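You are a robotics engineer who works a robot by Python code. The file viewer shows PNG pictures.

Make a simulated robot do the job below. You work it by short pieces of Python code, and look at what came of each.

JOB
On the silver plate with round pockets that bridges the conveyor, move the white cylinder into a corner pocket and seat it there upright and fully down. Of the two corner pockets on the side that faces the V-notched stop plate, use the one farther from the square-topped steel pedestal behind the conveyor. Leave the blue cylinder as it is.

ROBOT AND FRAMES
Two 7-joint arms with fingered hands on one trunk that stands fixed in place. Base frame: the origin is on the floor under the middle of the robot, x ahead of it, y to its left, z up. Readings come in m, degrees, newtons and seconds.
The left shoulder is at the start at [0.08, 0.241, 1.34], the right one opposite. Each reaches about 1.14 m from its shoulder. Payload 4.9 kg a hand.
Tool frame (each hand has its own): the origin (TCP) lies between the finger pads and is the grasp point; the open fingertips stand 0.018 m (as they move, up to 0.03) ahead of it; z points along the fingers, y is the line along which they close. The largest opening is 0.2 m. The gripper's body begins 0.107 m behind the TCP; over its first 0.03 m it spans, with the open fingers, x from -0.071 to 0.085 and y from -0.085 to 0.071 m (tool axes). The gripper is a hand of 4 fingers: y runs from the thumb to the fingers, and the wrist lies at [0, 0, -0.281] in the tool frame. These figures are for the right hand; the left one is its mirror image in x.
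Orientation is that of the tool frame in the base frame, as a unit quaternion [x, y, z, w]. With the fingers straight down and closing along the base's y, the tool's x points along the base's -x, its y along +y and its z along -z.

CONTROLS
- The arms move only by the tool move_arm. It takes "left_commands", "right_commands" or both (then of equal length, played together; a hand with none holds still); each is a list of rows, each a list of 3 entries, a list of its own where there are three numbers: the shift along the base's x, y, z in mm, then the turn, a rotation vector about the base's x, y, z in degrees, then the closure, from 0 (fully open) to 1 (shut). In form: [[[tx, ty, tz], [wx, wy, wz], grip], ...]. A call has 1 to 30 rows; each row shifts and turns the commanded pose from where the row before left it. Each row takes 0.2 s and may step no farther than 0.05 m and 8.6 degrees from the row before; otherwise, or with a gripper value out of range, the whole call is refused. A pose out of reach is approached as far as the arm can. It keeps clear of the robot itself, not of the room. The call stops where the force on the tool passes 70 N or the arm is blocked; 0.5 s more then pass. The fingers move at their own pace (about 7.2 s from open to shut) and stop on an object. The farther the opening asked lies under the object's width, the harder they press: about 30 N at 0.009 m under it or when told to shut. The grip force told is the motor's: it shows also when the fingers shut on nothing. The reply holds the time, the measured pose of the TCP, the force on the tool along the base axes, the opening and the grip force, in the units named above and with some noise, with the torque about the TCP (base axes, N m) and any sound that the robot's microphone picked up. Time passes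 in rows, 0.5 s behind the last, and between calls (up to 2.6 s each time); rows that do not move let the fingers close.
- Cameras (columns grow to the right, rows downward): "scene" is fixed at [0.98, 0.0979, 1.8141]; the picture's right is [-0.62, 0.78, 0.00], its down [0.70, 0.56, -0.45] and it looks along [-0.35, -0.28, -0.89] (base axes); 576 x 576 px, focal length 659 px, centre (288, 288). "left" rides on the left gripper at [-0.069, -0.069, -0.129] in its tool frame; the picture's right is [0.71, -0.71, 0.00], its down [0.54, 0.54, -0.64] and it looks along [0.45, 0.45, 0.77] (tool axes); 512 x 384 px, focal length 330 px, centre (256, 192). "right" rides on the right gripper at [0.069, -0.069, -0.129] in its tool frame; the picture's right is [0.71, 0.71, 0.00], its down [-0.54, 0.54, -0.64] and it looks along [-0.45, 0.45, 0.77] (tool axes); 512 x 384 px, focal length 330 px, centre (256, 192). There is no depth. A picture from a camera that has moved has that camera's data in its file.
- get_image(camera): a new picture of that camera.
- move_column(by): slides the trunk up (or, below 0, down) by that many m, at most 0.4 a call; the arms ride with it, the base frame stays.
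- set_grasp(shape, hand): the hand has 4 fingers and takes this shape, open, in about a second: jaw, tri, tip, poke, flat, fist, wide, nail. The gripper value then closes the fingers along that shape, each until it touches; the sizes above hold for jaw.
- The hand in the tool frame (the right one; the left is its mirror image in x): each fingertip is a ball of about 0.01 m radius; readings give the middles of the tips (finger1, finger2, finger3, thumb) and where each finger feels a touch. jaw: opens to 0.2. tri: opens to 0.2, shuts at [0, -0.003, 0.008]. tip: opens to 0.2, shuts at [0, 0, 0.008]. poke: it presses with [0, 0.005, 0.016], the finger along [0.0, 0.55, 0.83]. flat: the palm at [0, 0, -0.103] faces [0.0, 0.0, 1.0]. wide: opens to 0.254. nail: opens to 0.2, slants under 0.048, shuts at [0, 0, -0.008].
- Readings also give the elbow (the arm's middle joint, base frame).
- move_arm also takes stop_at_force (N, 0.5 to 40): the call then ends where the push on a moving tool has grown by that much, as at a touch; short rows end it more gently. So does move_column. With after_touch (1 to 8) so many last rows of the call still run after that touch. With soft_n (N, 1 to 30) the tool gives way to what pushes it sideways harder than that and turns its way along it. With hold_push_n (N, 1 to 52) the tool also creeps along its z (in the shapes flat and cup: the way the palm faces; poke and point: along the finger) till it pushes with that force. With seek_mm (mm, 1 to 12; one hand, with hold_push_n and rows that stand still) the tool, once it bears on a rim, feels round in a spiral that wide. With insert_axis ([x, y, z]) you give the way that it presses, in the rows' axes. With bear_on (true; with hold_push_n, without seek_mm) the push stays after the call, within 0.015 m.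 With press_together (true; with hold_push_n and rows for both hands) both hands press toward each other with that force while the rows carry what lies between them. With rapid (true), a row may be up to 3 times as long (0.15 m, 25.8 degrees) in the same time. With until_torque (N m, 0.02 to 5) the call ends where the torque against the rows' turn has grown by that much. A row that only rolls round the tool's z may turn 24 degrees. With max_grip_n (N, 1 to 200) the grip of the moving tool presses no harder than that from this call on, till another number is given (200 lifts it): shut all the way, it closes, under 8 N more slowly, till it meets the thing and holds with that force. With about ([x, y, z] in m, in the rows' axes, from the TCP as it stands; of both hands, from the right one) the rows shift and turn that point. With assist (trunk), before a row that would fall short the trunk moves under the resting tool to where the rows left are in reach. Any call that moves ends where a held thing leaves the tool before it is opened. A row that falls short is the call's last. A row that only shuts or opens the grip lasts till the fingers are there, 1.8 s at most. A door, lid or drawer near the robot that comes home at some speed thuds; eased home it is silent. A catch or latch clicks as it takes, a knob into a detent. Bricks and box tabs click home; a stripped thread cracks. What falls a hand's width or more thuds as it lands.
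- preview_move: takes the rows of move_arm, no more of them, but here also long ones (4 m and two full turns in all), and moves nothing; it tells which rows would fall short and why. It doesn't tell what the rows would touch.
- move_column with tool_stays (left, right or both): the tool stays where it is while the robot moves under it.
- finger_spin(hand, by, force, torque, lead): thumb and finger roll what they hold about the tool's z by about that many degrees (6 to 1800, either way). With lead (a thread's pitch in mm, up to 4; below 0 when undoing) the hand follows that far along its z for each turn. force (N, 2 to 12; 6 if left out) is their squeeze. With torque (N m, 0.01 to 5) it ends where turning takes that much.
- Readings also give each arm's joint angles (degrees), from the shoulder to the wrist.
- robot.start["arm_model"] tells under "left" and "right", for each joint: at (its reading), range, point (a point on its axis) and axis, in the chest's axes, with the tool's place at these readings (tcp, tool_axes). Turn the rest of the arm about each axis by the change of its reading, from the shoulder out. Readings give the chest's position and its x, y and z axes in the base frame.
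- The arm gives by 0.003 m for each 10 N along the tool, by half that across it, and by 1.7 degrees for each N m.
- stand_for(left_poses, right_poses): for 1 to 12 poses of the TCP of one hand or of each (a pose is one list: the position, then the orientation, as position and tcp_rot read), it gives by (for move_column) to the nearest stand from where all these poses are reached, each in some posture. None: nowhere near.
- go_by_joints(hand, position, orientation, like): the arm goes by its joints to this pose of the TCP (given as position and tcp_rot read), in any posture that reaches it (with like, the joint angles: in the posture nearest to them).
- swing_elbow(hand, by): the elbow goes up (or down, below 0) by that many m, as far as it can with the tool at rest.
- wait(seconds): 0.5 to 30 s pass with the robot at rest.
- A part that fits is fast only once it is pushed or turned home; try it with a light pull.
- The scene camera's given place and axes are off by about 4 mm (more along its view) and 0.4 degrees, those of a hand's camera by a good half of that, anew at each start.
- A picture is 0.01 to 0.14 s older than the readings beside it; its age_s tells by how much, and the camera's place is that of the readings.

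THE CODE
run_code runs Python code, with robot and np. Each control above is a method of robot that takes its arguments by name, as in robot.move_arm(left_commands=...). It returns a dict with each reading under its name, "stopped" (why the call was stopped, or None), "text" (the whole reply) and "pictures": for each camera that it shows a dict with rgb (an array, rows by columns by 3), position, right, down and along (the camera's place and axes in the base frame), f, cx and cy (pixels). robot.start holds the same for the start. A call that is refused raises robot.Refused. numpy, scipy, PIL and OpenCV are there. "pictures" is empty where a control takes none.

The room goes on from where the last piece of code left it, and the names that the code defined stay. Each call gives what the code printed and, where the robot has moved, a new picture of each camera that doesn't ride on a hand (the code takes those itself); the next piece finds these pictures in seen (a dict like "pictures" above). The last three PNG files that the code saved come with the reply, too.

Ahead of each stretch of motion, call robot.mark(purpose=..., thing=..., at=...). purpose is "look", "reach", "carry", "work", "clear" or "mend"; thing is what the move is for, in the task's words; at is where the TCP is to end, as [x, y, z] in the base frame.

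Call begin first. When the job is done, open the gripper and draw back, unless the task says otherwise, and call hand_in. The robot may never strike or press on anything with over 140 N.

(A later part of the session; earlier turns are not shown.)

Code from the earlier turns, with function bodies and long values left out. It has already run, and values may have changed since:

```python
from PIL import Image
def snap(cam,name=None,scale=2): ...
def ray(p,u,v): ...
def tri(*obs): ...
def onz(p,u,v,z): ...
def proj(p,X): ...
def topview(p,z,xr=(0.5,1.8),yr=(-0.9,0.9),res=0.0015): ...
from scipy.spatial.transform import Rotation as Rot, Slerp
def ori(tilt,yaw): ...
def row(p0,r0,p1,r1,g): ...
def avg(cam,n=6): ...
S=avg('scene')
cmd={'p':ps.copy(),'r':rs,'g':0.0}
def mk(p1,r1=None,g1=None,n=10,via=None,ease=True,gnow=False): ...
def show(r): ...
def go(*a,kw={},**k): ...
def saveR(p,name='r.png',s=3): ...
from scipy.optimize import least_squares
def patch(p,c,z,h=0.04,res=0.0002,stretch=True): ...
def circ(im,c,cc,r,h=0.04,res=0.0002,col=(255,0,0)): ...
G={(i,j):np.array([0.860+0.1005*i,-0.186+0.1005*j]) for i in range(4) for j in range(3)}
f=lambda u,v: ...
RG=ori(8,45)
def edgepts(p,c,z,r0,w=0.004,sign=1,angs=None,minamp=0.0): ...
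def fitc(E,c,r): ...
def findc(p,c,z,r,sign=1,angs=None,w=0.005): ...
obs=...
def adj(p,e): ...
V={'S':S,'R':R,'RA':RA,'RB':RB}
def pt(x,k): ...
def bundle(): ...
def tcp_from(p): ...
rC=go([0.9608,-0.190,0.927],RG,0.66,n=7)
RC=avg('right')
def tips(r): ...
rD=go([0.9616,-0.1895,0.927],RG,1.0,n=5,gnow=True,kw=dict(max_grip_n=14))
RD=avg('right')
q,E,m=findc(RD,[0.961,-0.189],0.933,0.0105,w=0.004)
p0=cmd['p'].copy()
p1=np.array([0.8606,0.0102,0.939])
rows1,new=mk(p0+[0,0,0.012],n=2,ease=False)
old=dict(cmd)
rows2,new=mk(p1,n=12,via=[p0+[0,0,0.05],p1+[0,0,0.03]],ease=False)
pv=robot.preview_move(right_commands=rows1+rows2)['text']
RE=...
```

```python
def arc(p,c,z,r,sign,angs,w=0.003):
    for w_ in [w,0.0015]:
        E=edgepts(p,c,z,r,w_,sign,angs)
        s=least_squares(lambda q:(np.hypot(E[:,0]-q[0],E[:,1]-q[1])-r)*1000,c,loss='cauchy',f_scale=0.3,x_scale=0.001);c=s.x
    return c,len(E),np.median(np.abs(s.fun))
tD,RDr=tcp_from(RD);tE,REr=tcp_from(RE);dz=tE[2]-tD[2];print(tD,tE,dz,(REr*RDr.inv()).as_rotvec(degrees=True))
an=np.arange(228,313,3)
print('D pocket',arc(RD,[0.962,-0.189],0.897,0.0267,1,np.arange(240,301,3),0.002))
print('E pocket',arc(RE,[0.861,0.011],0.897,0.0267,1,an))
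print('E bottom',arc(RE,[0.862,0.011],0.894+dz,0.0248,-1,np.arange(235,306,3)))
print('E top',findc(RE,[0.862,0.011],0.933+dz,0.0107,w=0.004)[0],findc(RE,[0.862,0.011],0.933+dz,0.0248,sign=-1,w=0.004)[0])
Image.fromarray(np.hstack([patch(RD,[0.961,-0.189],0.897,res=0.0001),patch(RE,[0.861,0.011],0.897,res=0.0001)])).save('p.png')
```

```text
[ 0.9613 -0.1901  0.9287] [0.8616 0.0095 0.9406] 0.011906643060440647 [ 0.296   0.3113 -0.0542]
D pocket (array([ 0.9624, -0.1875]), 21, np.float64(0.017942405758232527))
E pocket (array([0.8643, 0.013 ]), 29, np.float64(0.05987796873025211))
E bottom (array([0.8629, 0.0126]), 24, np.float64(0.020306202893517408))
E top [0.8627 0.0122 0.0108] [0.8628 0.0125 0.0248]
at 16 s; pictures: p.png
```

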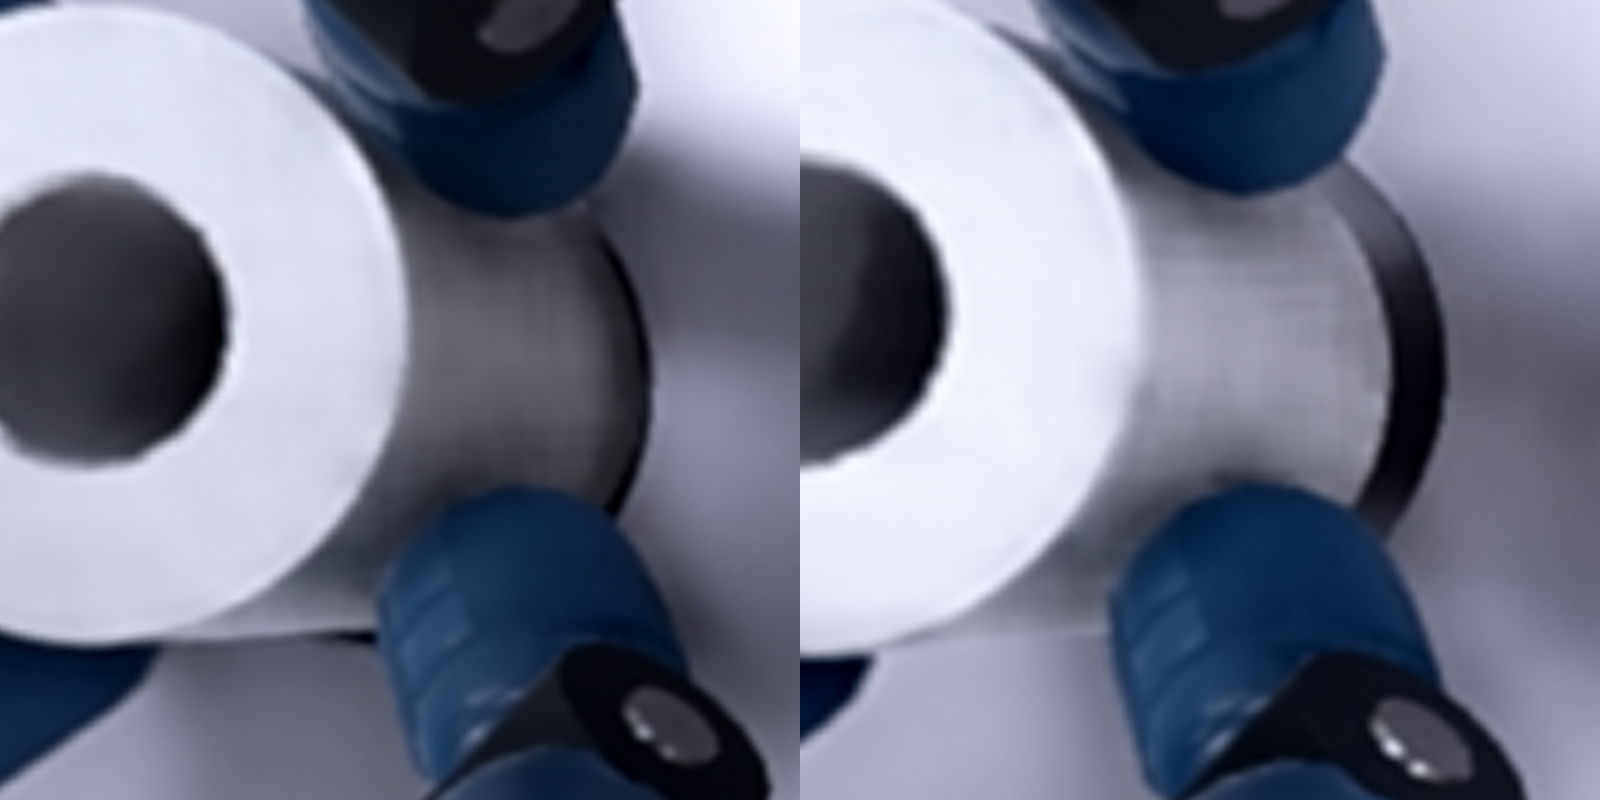

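```python
rows=[[[1.3,0.4,-3.0],[0,0,0],1.0],[[0,0,-3.0],[0,0,0],1.0],[[0,0,-2.5],[0,0,0],1.0]]+[[[0,0,-1.5],[0,0,0],1.0]]*2+[[[0,0,-1.0],[0,0,0],1.0]]*5
rF=robot.move_arm(right_commands=rows,stop_at_force=5);show(rF)
RF=avg('right');saveR(RF)
tF,RFr=tcp_from(RF);print(tF,tF[2]-tD[2])
print('F pocket',arc(RF,[0.863,0.012],0.897,0.0267,1,np.arange(240,301,3),0.002))
print('F top',findc(RF,[0.863,0.012],0.933,0.0107,w=0.004)[0])
```

```text
stopped stopped in row 10 (right hand): the force on the tool changed by as much as was asked; the commanded pose now lies on the row's line, as far along as the tool got t 18.1
time: 18.1
right_position: [0.8615, 0.0108, 0.929]
right_tcp_rot: [-0.38, 0.922, -0.026, 0.061]
right_ft_force: [0.1, 0.0, 1.0]
right_ft_torque: [-0.01, 0.02, 0.0]
right_grip_width: 0.0454
right_grasp_force: 13.9
right_shape: jaw
right_fingertips: [[0.0302, 0.0003, 0.0076], [0.001, 0.0323, 0.0084], [-0.0341, 0.0012, 0.0084], [0.0009, -0.0312, 0.0086]]
right_touch: [[0.0234, 0.0009, 0.0077], [-0.0007, 0.0262, 0.0085], [-0.0276, -0.0003, 0.0072], [0.0002, -0.0234, 0.0066]]
right_joint angles: [9.8, 79.1, -90.4, 58.8, 74.7, -78.9, -84.4]
right_elbow: [0.521, -0.2725, 1.2612]
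right joints allow a turn about the tool's z of: [270.0, -80.0]
trunk travel left (down, up): [-0.364, 0.476]
chest position: [0.0081, 0.0006, 1.3476]
chest axes: [[1.0, 0.0, -0.0058], [0.0, 1.0, -0.0009], [0.0058, 0.0009, 1.0]]
stopped in row 10 (right hand): the force on the tool changed by as much as was asked; the commanded pose now lies on the row's line, as far along as the tool got
[0.8622 0.0103 0.9273] -0.0013262983888956414
F pocket (array([0.8633, 0.0129]), 21, np.float64(0.0818568431524419))
F top [0.8635 0.0123 0.0107]
at 18 s; pictures: scene, r.png
```

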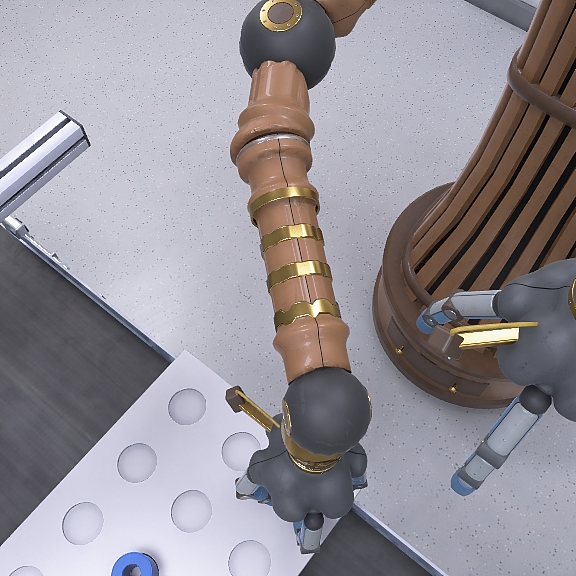

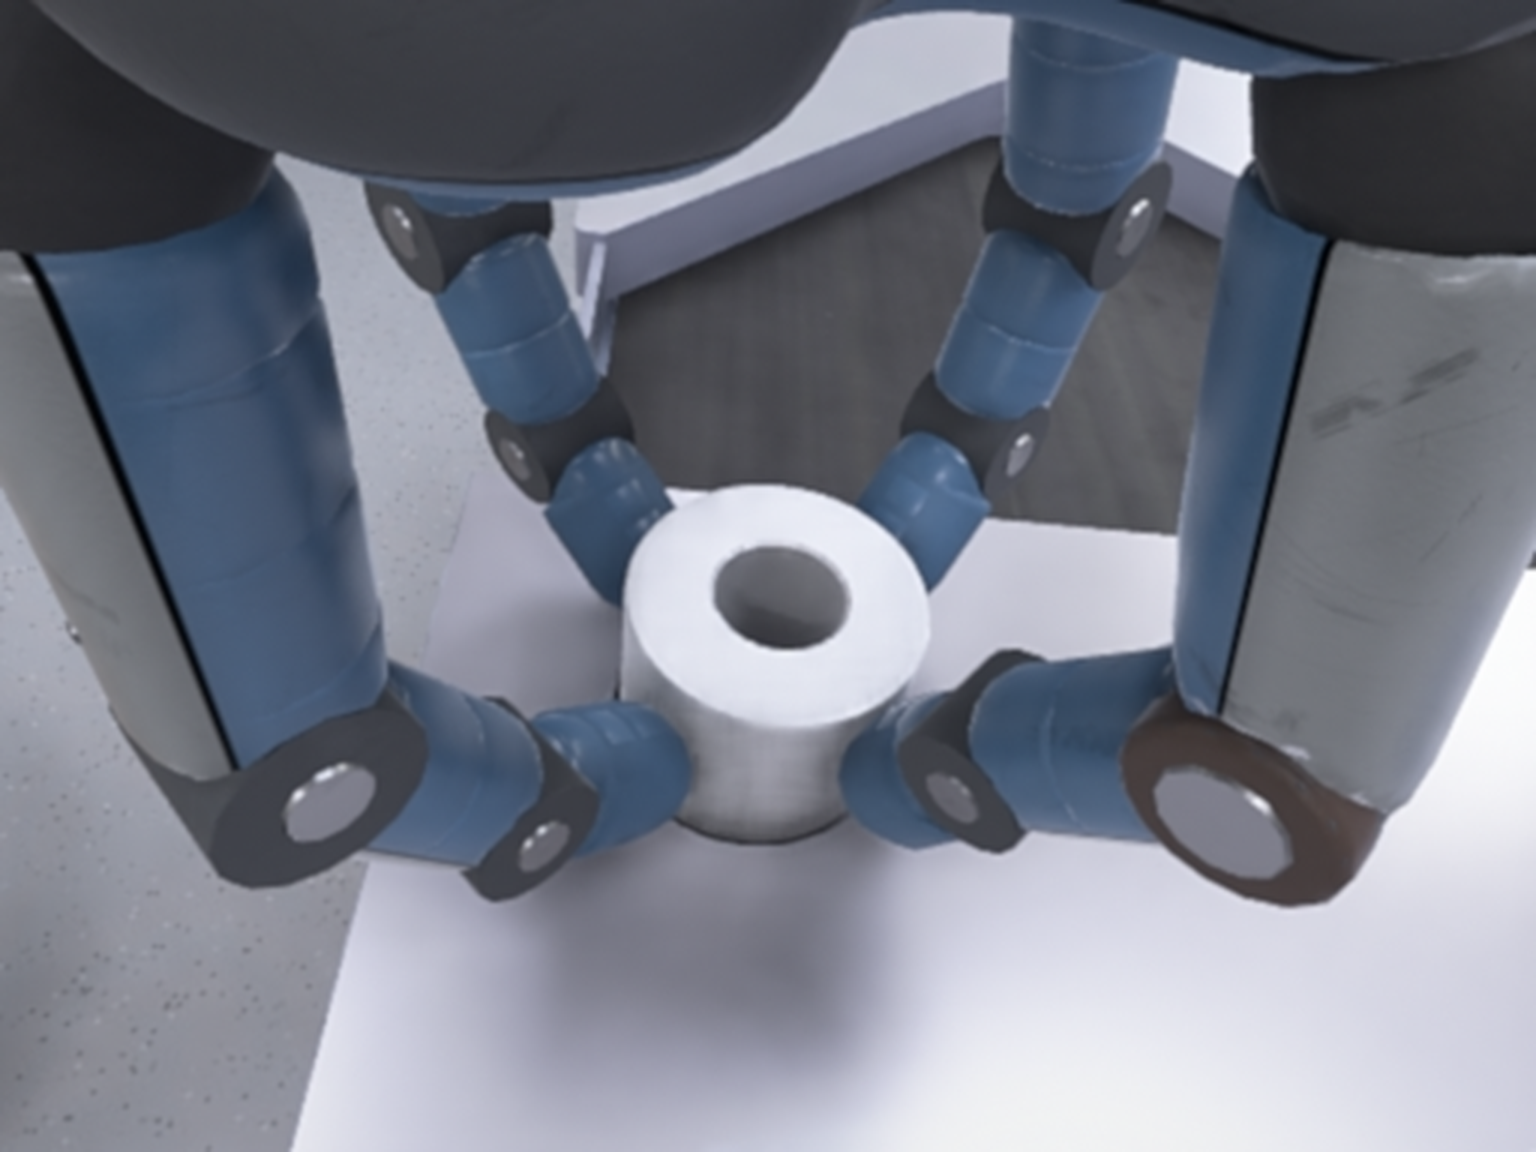

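```python
end=[0.77,-0.15,1.04]
robot.mark(purpose='clear',thing='white cylinder',at=end)
cmd['p']=np.array(rF['right_position'])
rG=robot.move_arm(right_commands=[[[0,0,0],[0,0,0],0.62]]);cmd['g']=0.62;show(rG)
if rG['right_grip_width']>0.068:
    rows1=[[[-0.1*d,0,d],[0,0,0],0.0] for d in (6,11,14,14)]
    cmd['p']=cmd['p']+[-0.0045,0,0.045];cmd['g']=0.0
    rows2,new=mk(end,n=13,via=[cmd['p']+[0,-0.01,0.045],end],ease=False)
    pv=robot.preview_move(right_commands=rows1+rows2)['text'];print(pv)
    if 'every row' in pv:
        rH=robot.move_arm(right_commands=rows1+rows2);cmd.update(new);show(rH)
RH=avg('right');SH=avg('scene');saveR(RH)
Image.fromarray(SH['rgb']).crop((70,360,370,576)).resize((1500,1080),Image.LANCZOS).save('s.png')
```

```text
stopped None t 19.4
time: 19.4
right_position: [0.8614, 0.0106, 0.9287]
right_tcp_rot: [-0.38, 0.922, -0.027, 0.061]
right_ft_force: [-0.6, 0.1, 0.0]
right_mean force: [0.31, 0.23, 0.62]
right_ft_torque: [0.01, 0.03, 0.02]
right_grip_width: 0.0757
right_grasp_force: 0.0
right_shape: jaw
right_fingertips: [[0.0484, 0.0002, 0.0077], [0.0, 0.0482, 0.0072], [-0.0482, 0.0013, 0.0078], [-0.0003, -0.0483, 0.0088]]
right_joint angles: [9.9, 79.1, -90.5, 58.9, 74.6, -78.9, -84.4]
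right_elbow: [0.521, -0.2725, 1.2612]
right joints allow a turn about the tool's z of: [270.0, -80.0]
trunk travel left (down, up): [-0.364, 0.476]
chest position: [0.0081, 0.0006, 1.3477]
chest axes: [[1.0, 0.0, -0.0058], [0.0, 1.0, -0.0009], [0.0058, 0.0009, 1.0]]
every row is in reach
right fingertips at the last pose, as now bent (base frame): [[0.737, -0.184, 1.026], [0.737, -0.116, 1.026], [0.803, -0.115, 1.035], [0.804, -0.184, 1.035]]
stopped None t 23.5
time: 23.5
right_position: [0.7697, -0.1506, 1.0395]
right_tcp_rot: [-0.381, 0.922, -0.027, 0.063]
right_ft_force: [-1.0, 0.3, 0.4]
right_ft_torque: [0.02, 0.02, 0.01]
right_grip_width: 0.1992
right_grasp_force: 0.1
right_shape: jaw
right_fingertips: [[0.109, 0.0, 0.008], [0.0002, 0.11, 0.008], [-0.1095, 0.0003, 0.0084], [0.0, -0.1086, 0.0089]]
right_joint angles: [36.4, 84.8, -87.8, 93.4, 78.1, -88.1, -78.1]
right_elbow: [0.4611, -0.4706, 1.3072]
right joints allow a turn about the tool's z of: [260.0, -90.0]
trunk travel left (down, up): [-0.364, 0.476]
chest position: [0.0077, 0.0005, 1.3454]
chest axes: [[1.0, 0.0, -0.0054], [0.0, 1.0, 0.0], [0.0054, 0.0, 1.0]]
at 24 s; pictures: scene, r.png, s.png
```

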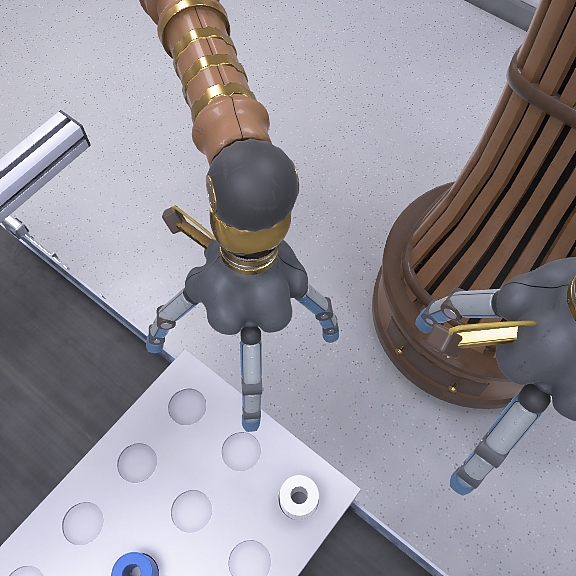

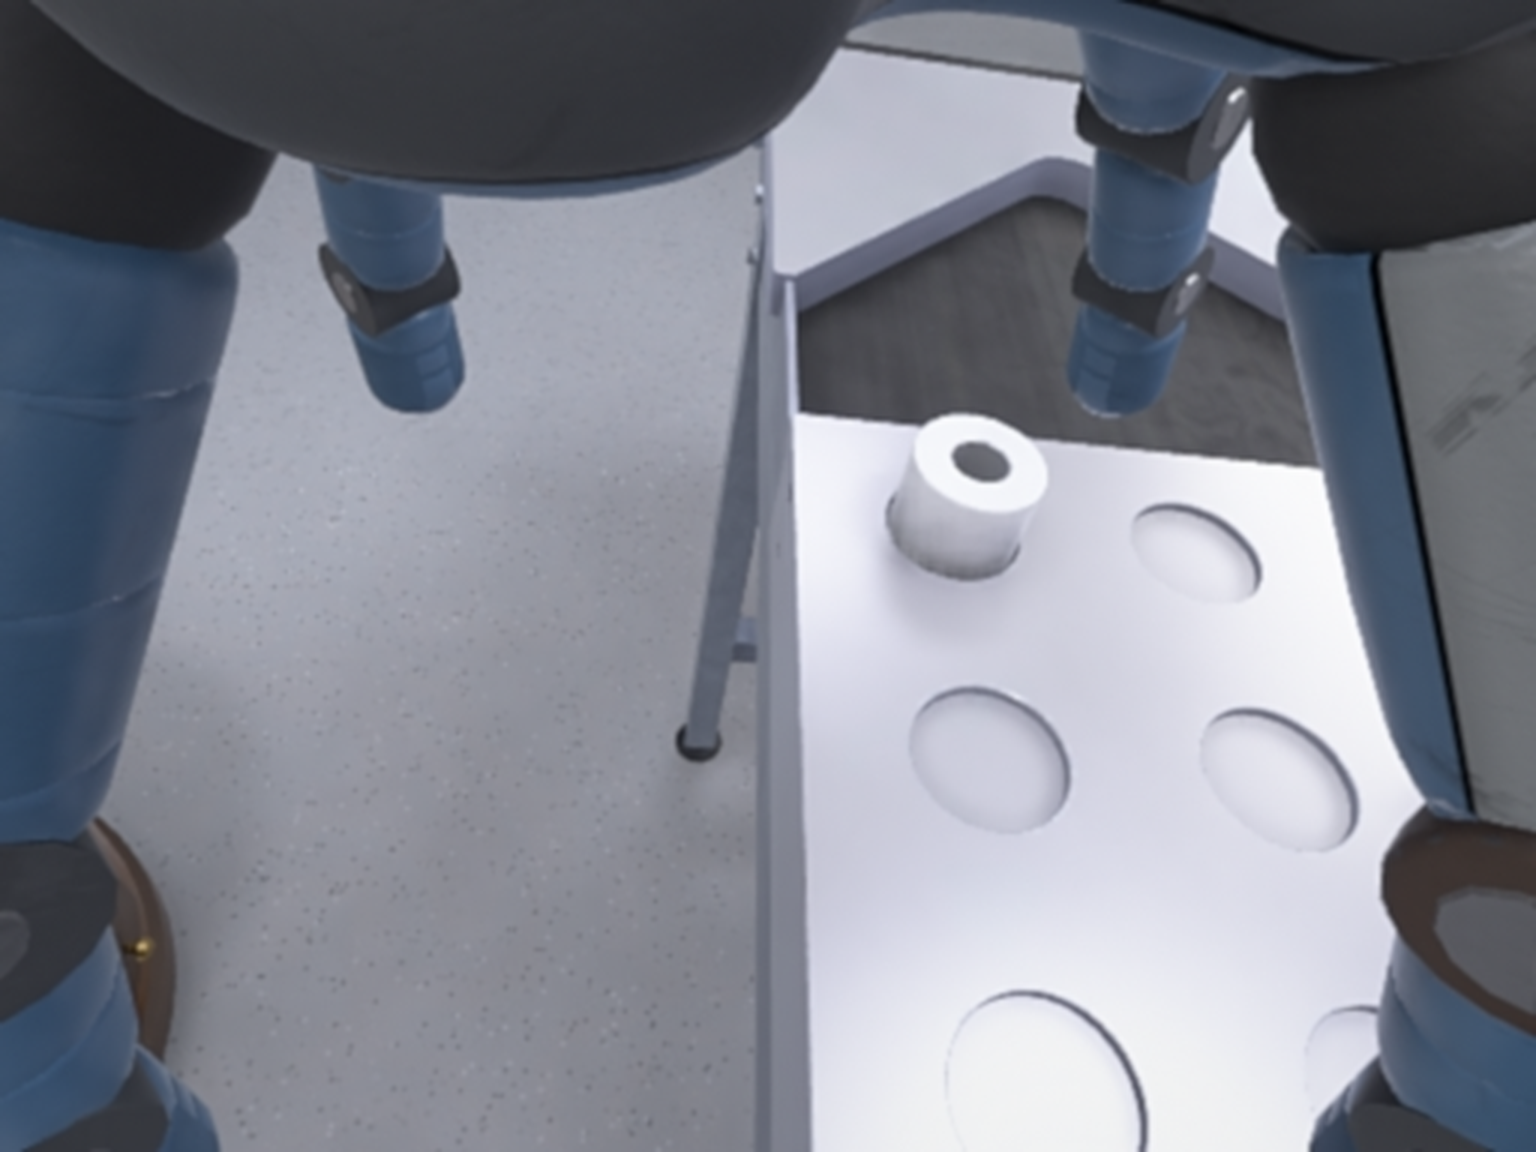

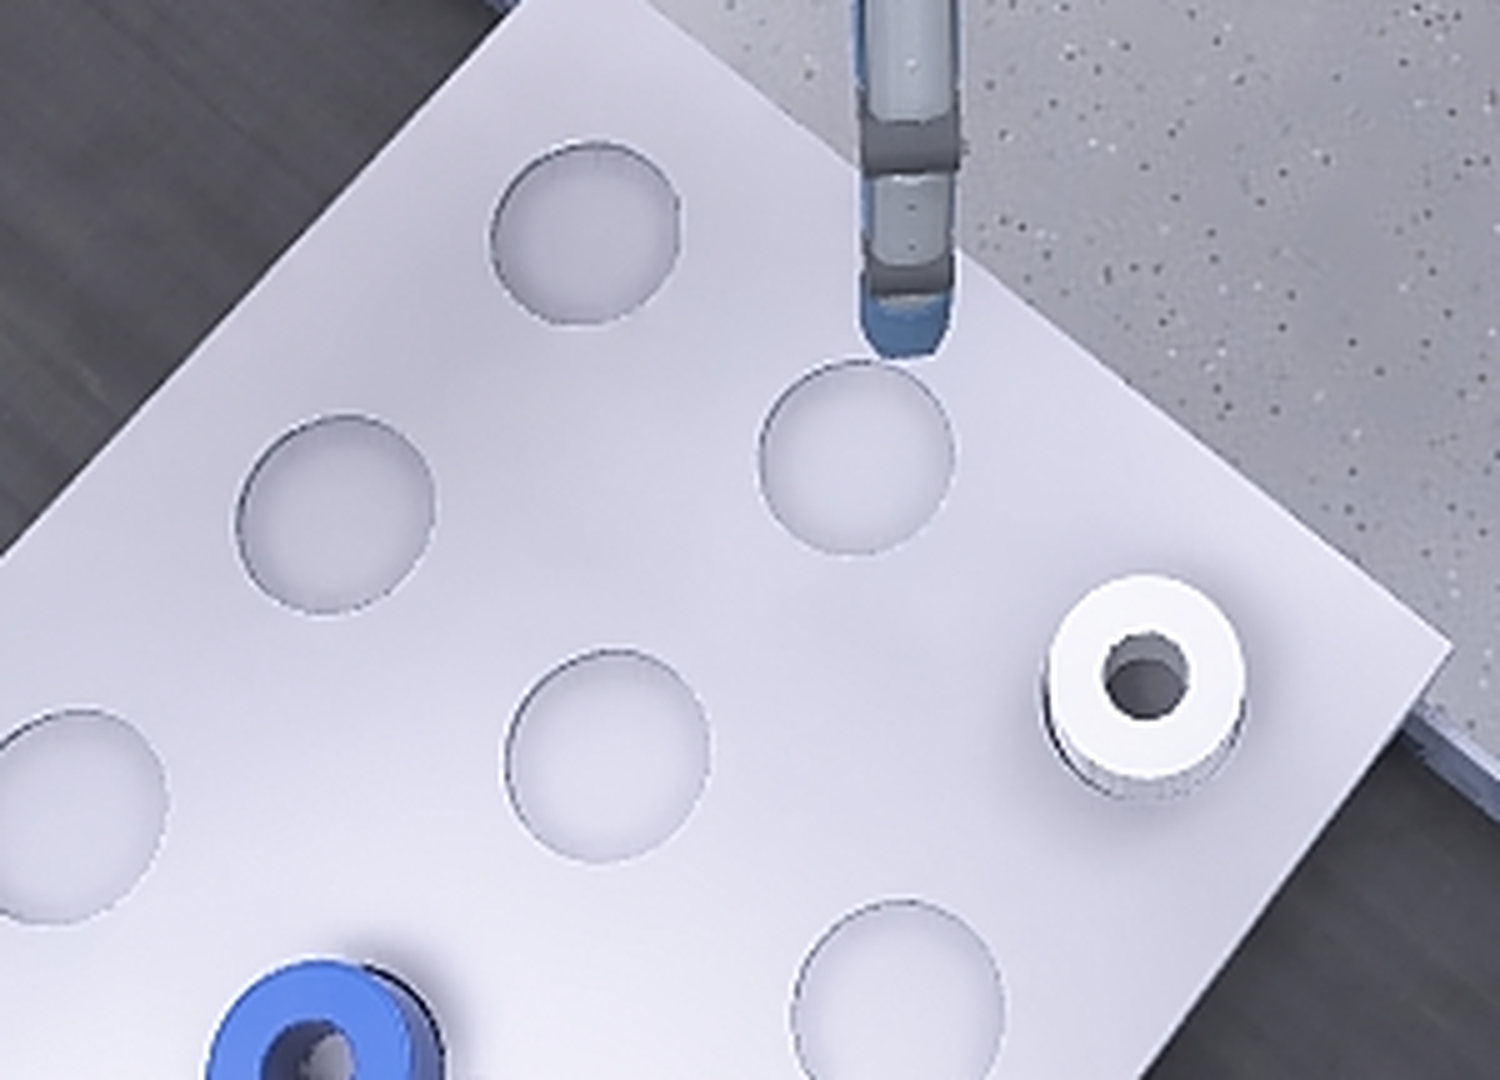

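```python
q=findc(SH,onz(SH,70+1146/5,360+676/5,0.933),0.933,0.0107,w=0.003)[0];print('scene top',q,'pocket [0.8587 0.0196]')
print('scene source pocket',findc(SH,[0.959,-0.1835],0.897,0.027)[0],'top was [0.9592 -0.1835]')
q2=findc(RH,onz(RH,*f(981,461),0.933),0.933,0.0107,w=0.003)[0]
pk={k:findc(RH,G[k]+[0.001,-0.002],0.897,0.0267)[0] for k in [(0,1),(1,1),(1,2)]}
print('hand top',q2,pk,'predicted pocket',pk[(0,1)]+pk[(1,2)]-pk[(1,1)])
a=circ(patch(SH,[0.8587,0.0196],0.897,res=0.0001),[0.8587,0.0196],[0.8587,0.0196],0.0272,res=0.0001)
b=patch(RH,[0.861,0.012],0.897,res=0.0001)
Image.fromarray(np.hstack([a,b])).save('p.png')
print('blue change',np.abs(SH['f32'][553:,115:155]-S['f32'][553:,115:155]).mean())
```

```text
scene top [0.8594 0.0205 0.0111] pocket [0.8587 0.0196]
scene source pocket [ 0.9592 -0.1834  0.0271] top was [0.9592 -0.1835]
hand top [0.8625 0.012  0.0105] {(0, 1): array([ 0.8621, -0.0882,  0.0267]), (1, 1): array([ 0.962 , -0.0883,  0.0267]), (1, 2): array([0.9621, 0.0117, 0.0266])} predicted pocket [0.8622 0.0118 0.0266]
blue change 0.47632858
at 24 s; pictures: p.png
```

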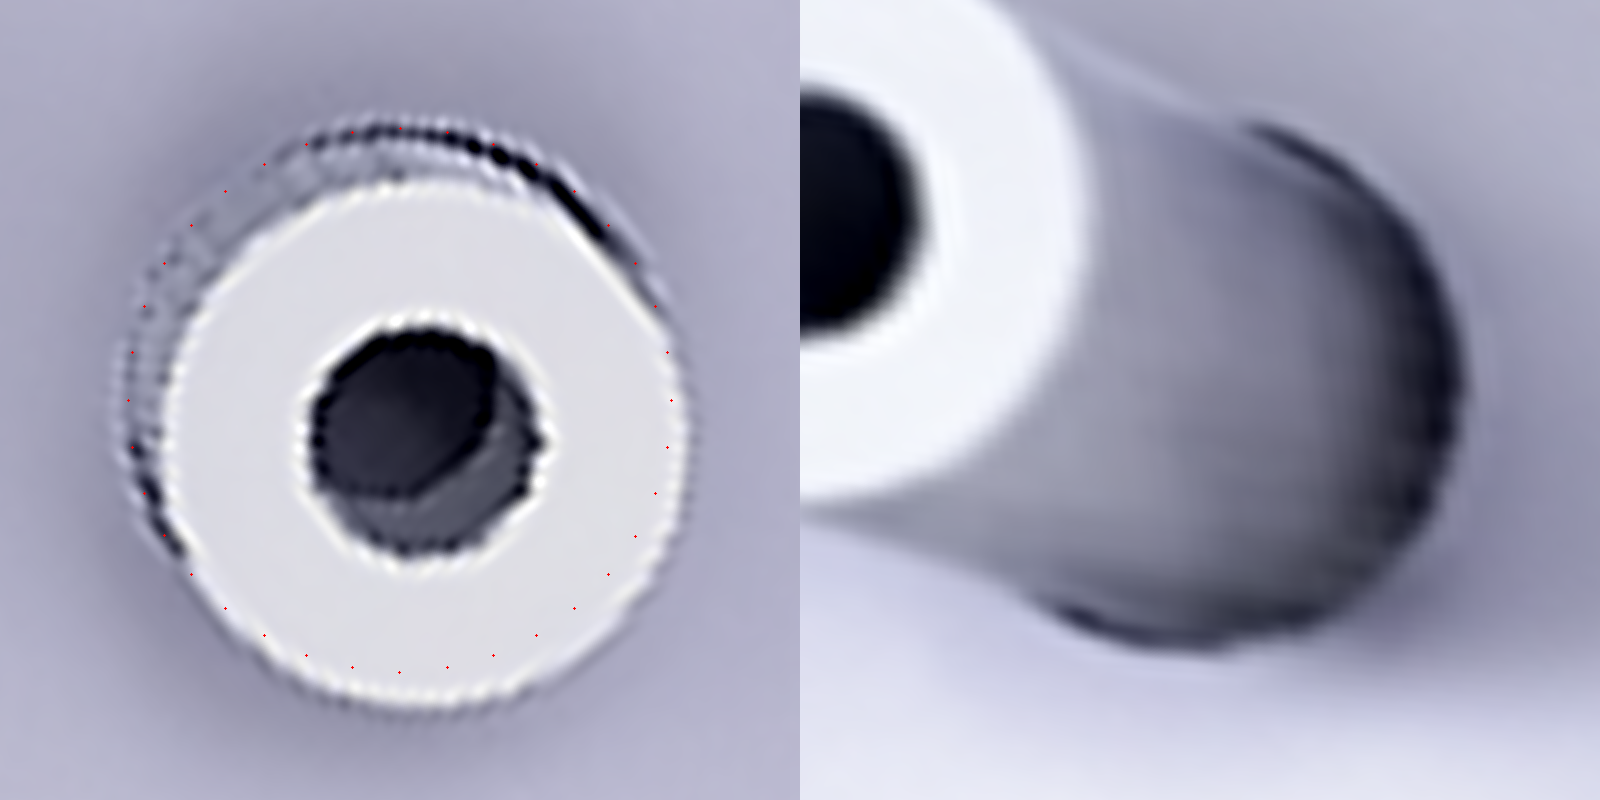

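Request:
hand_in()

```text
Handed in.
```

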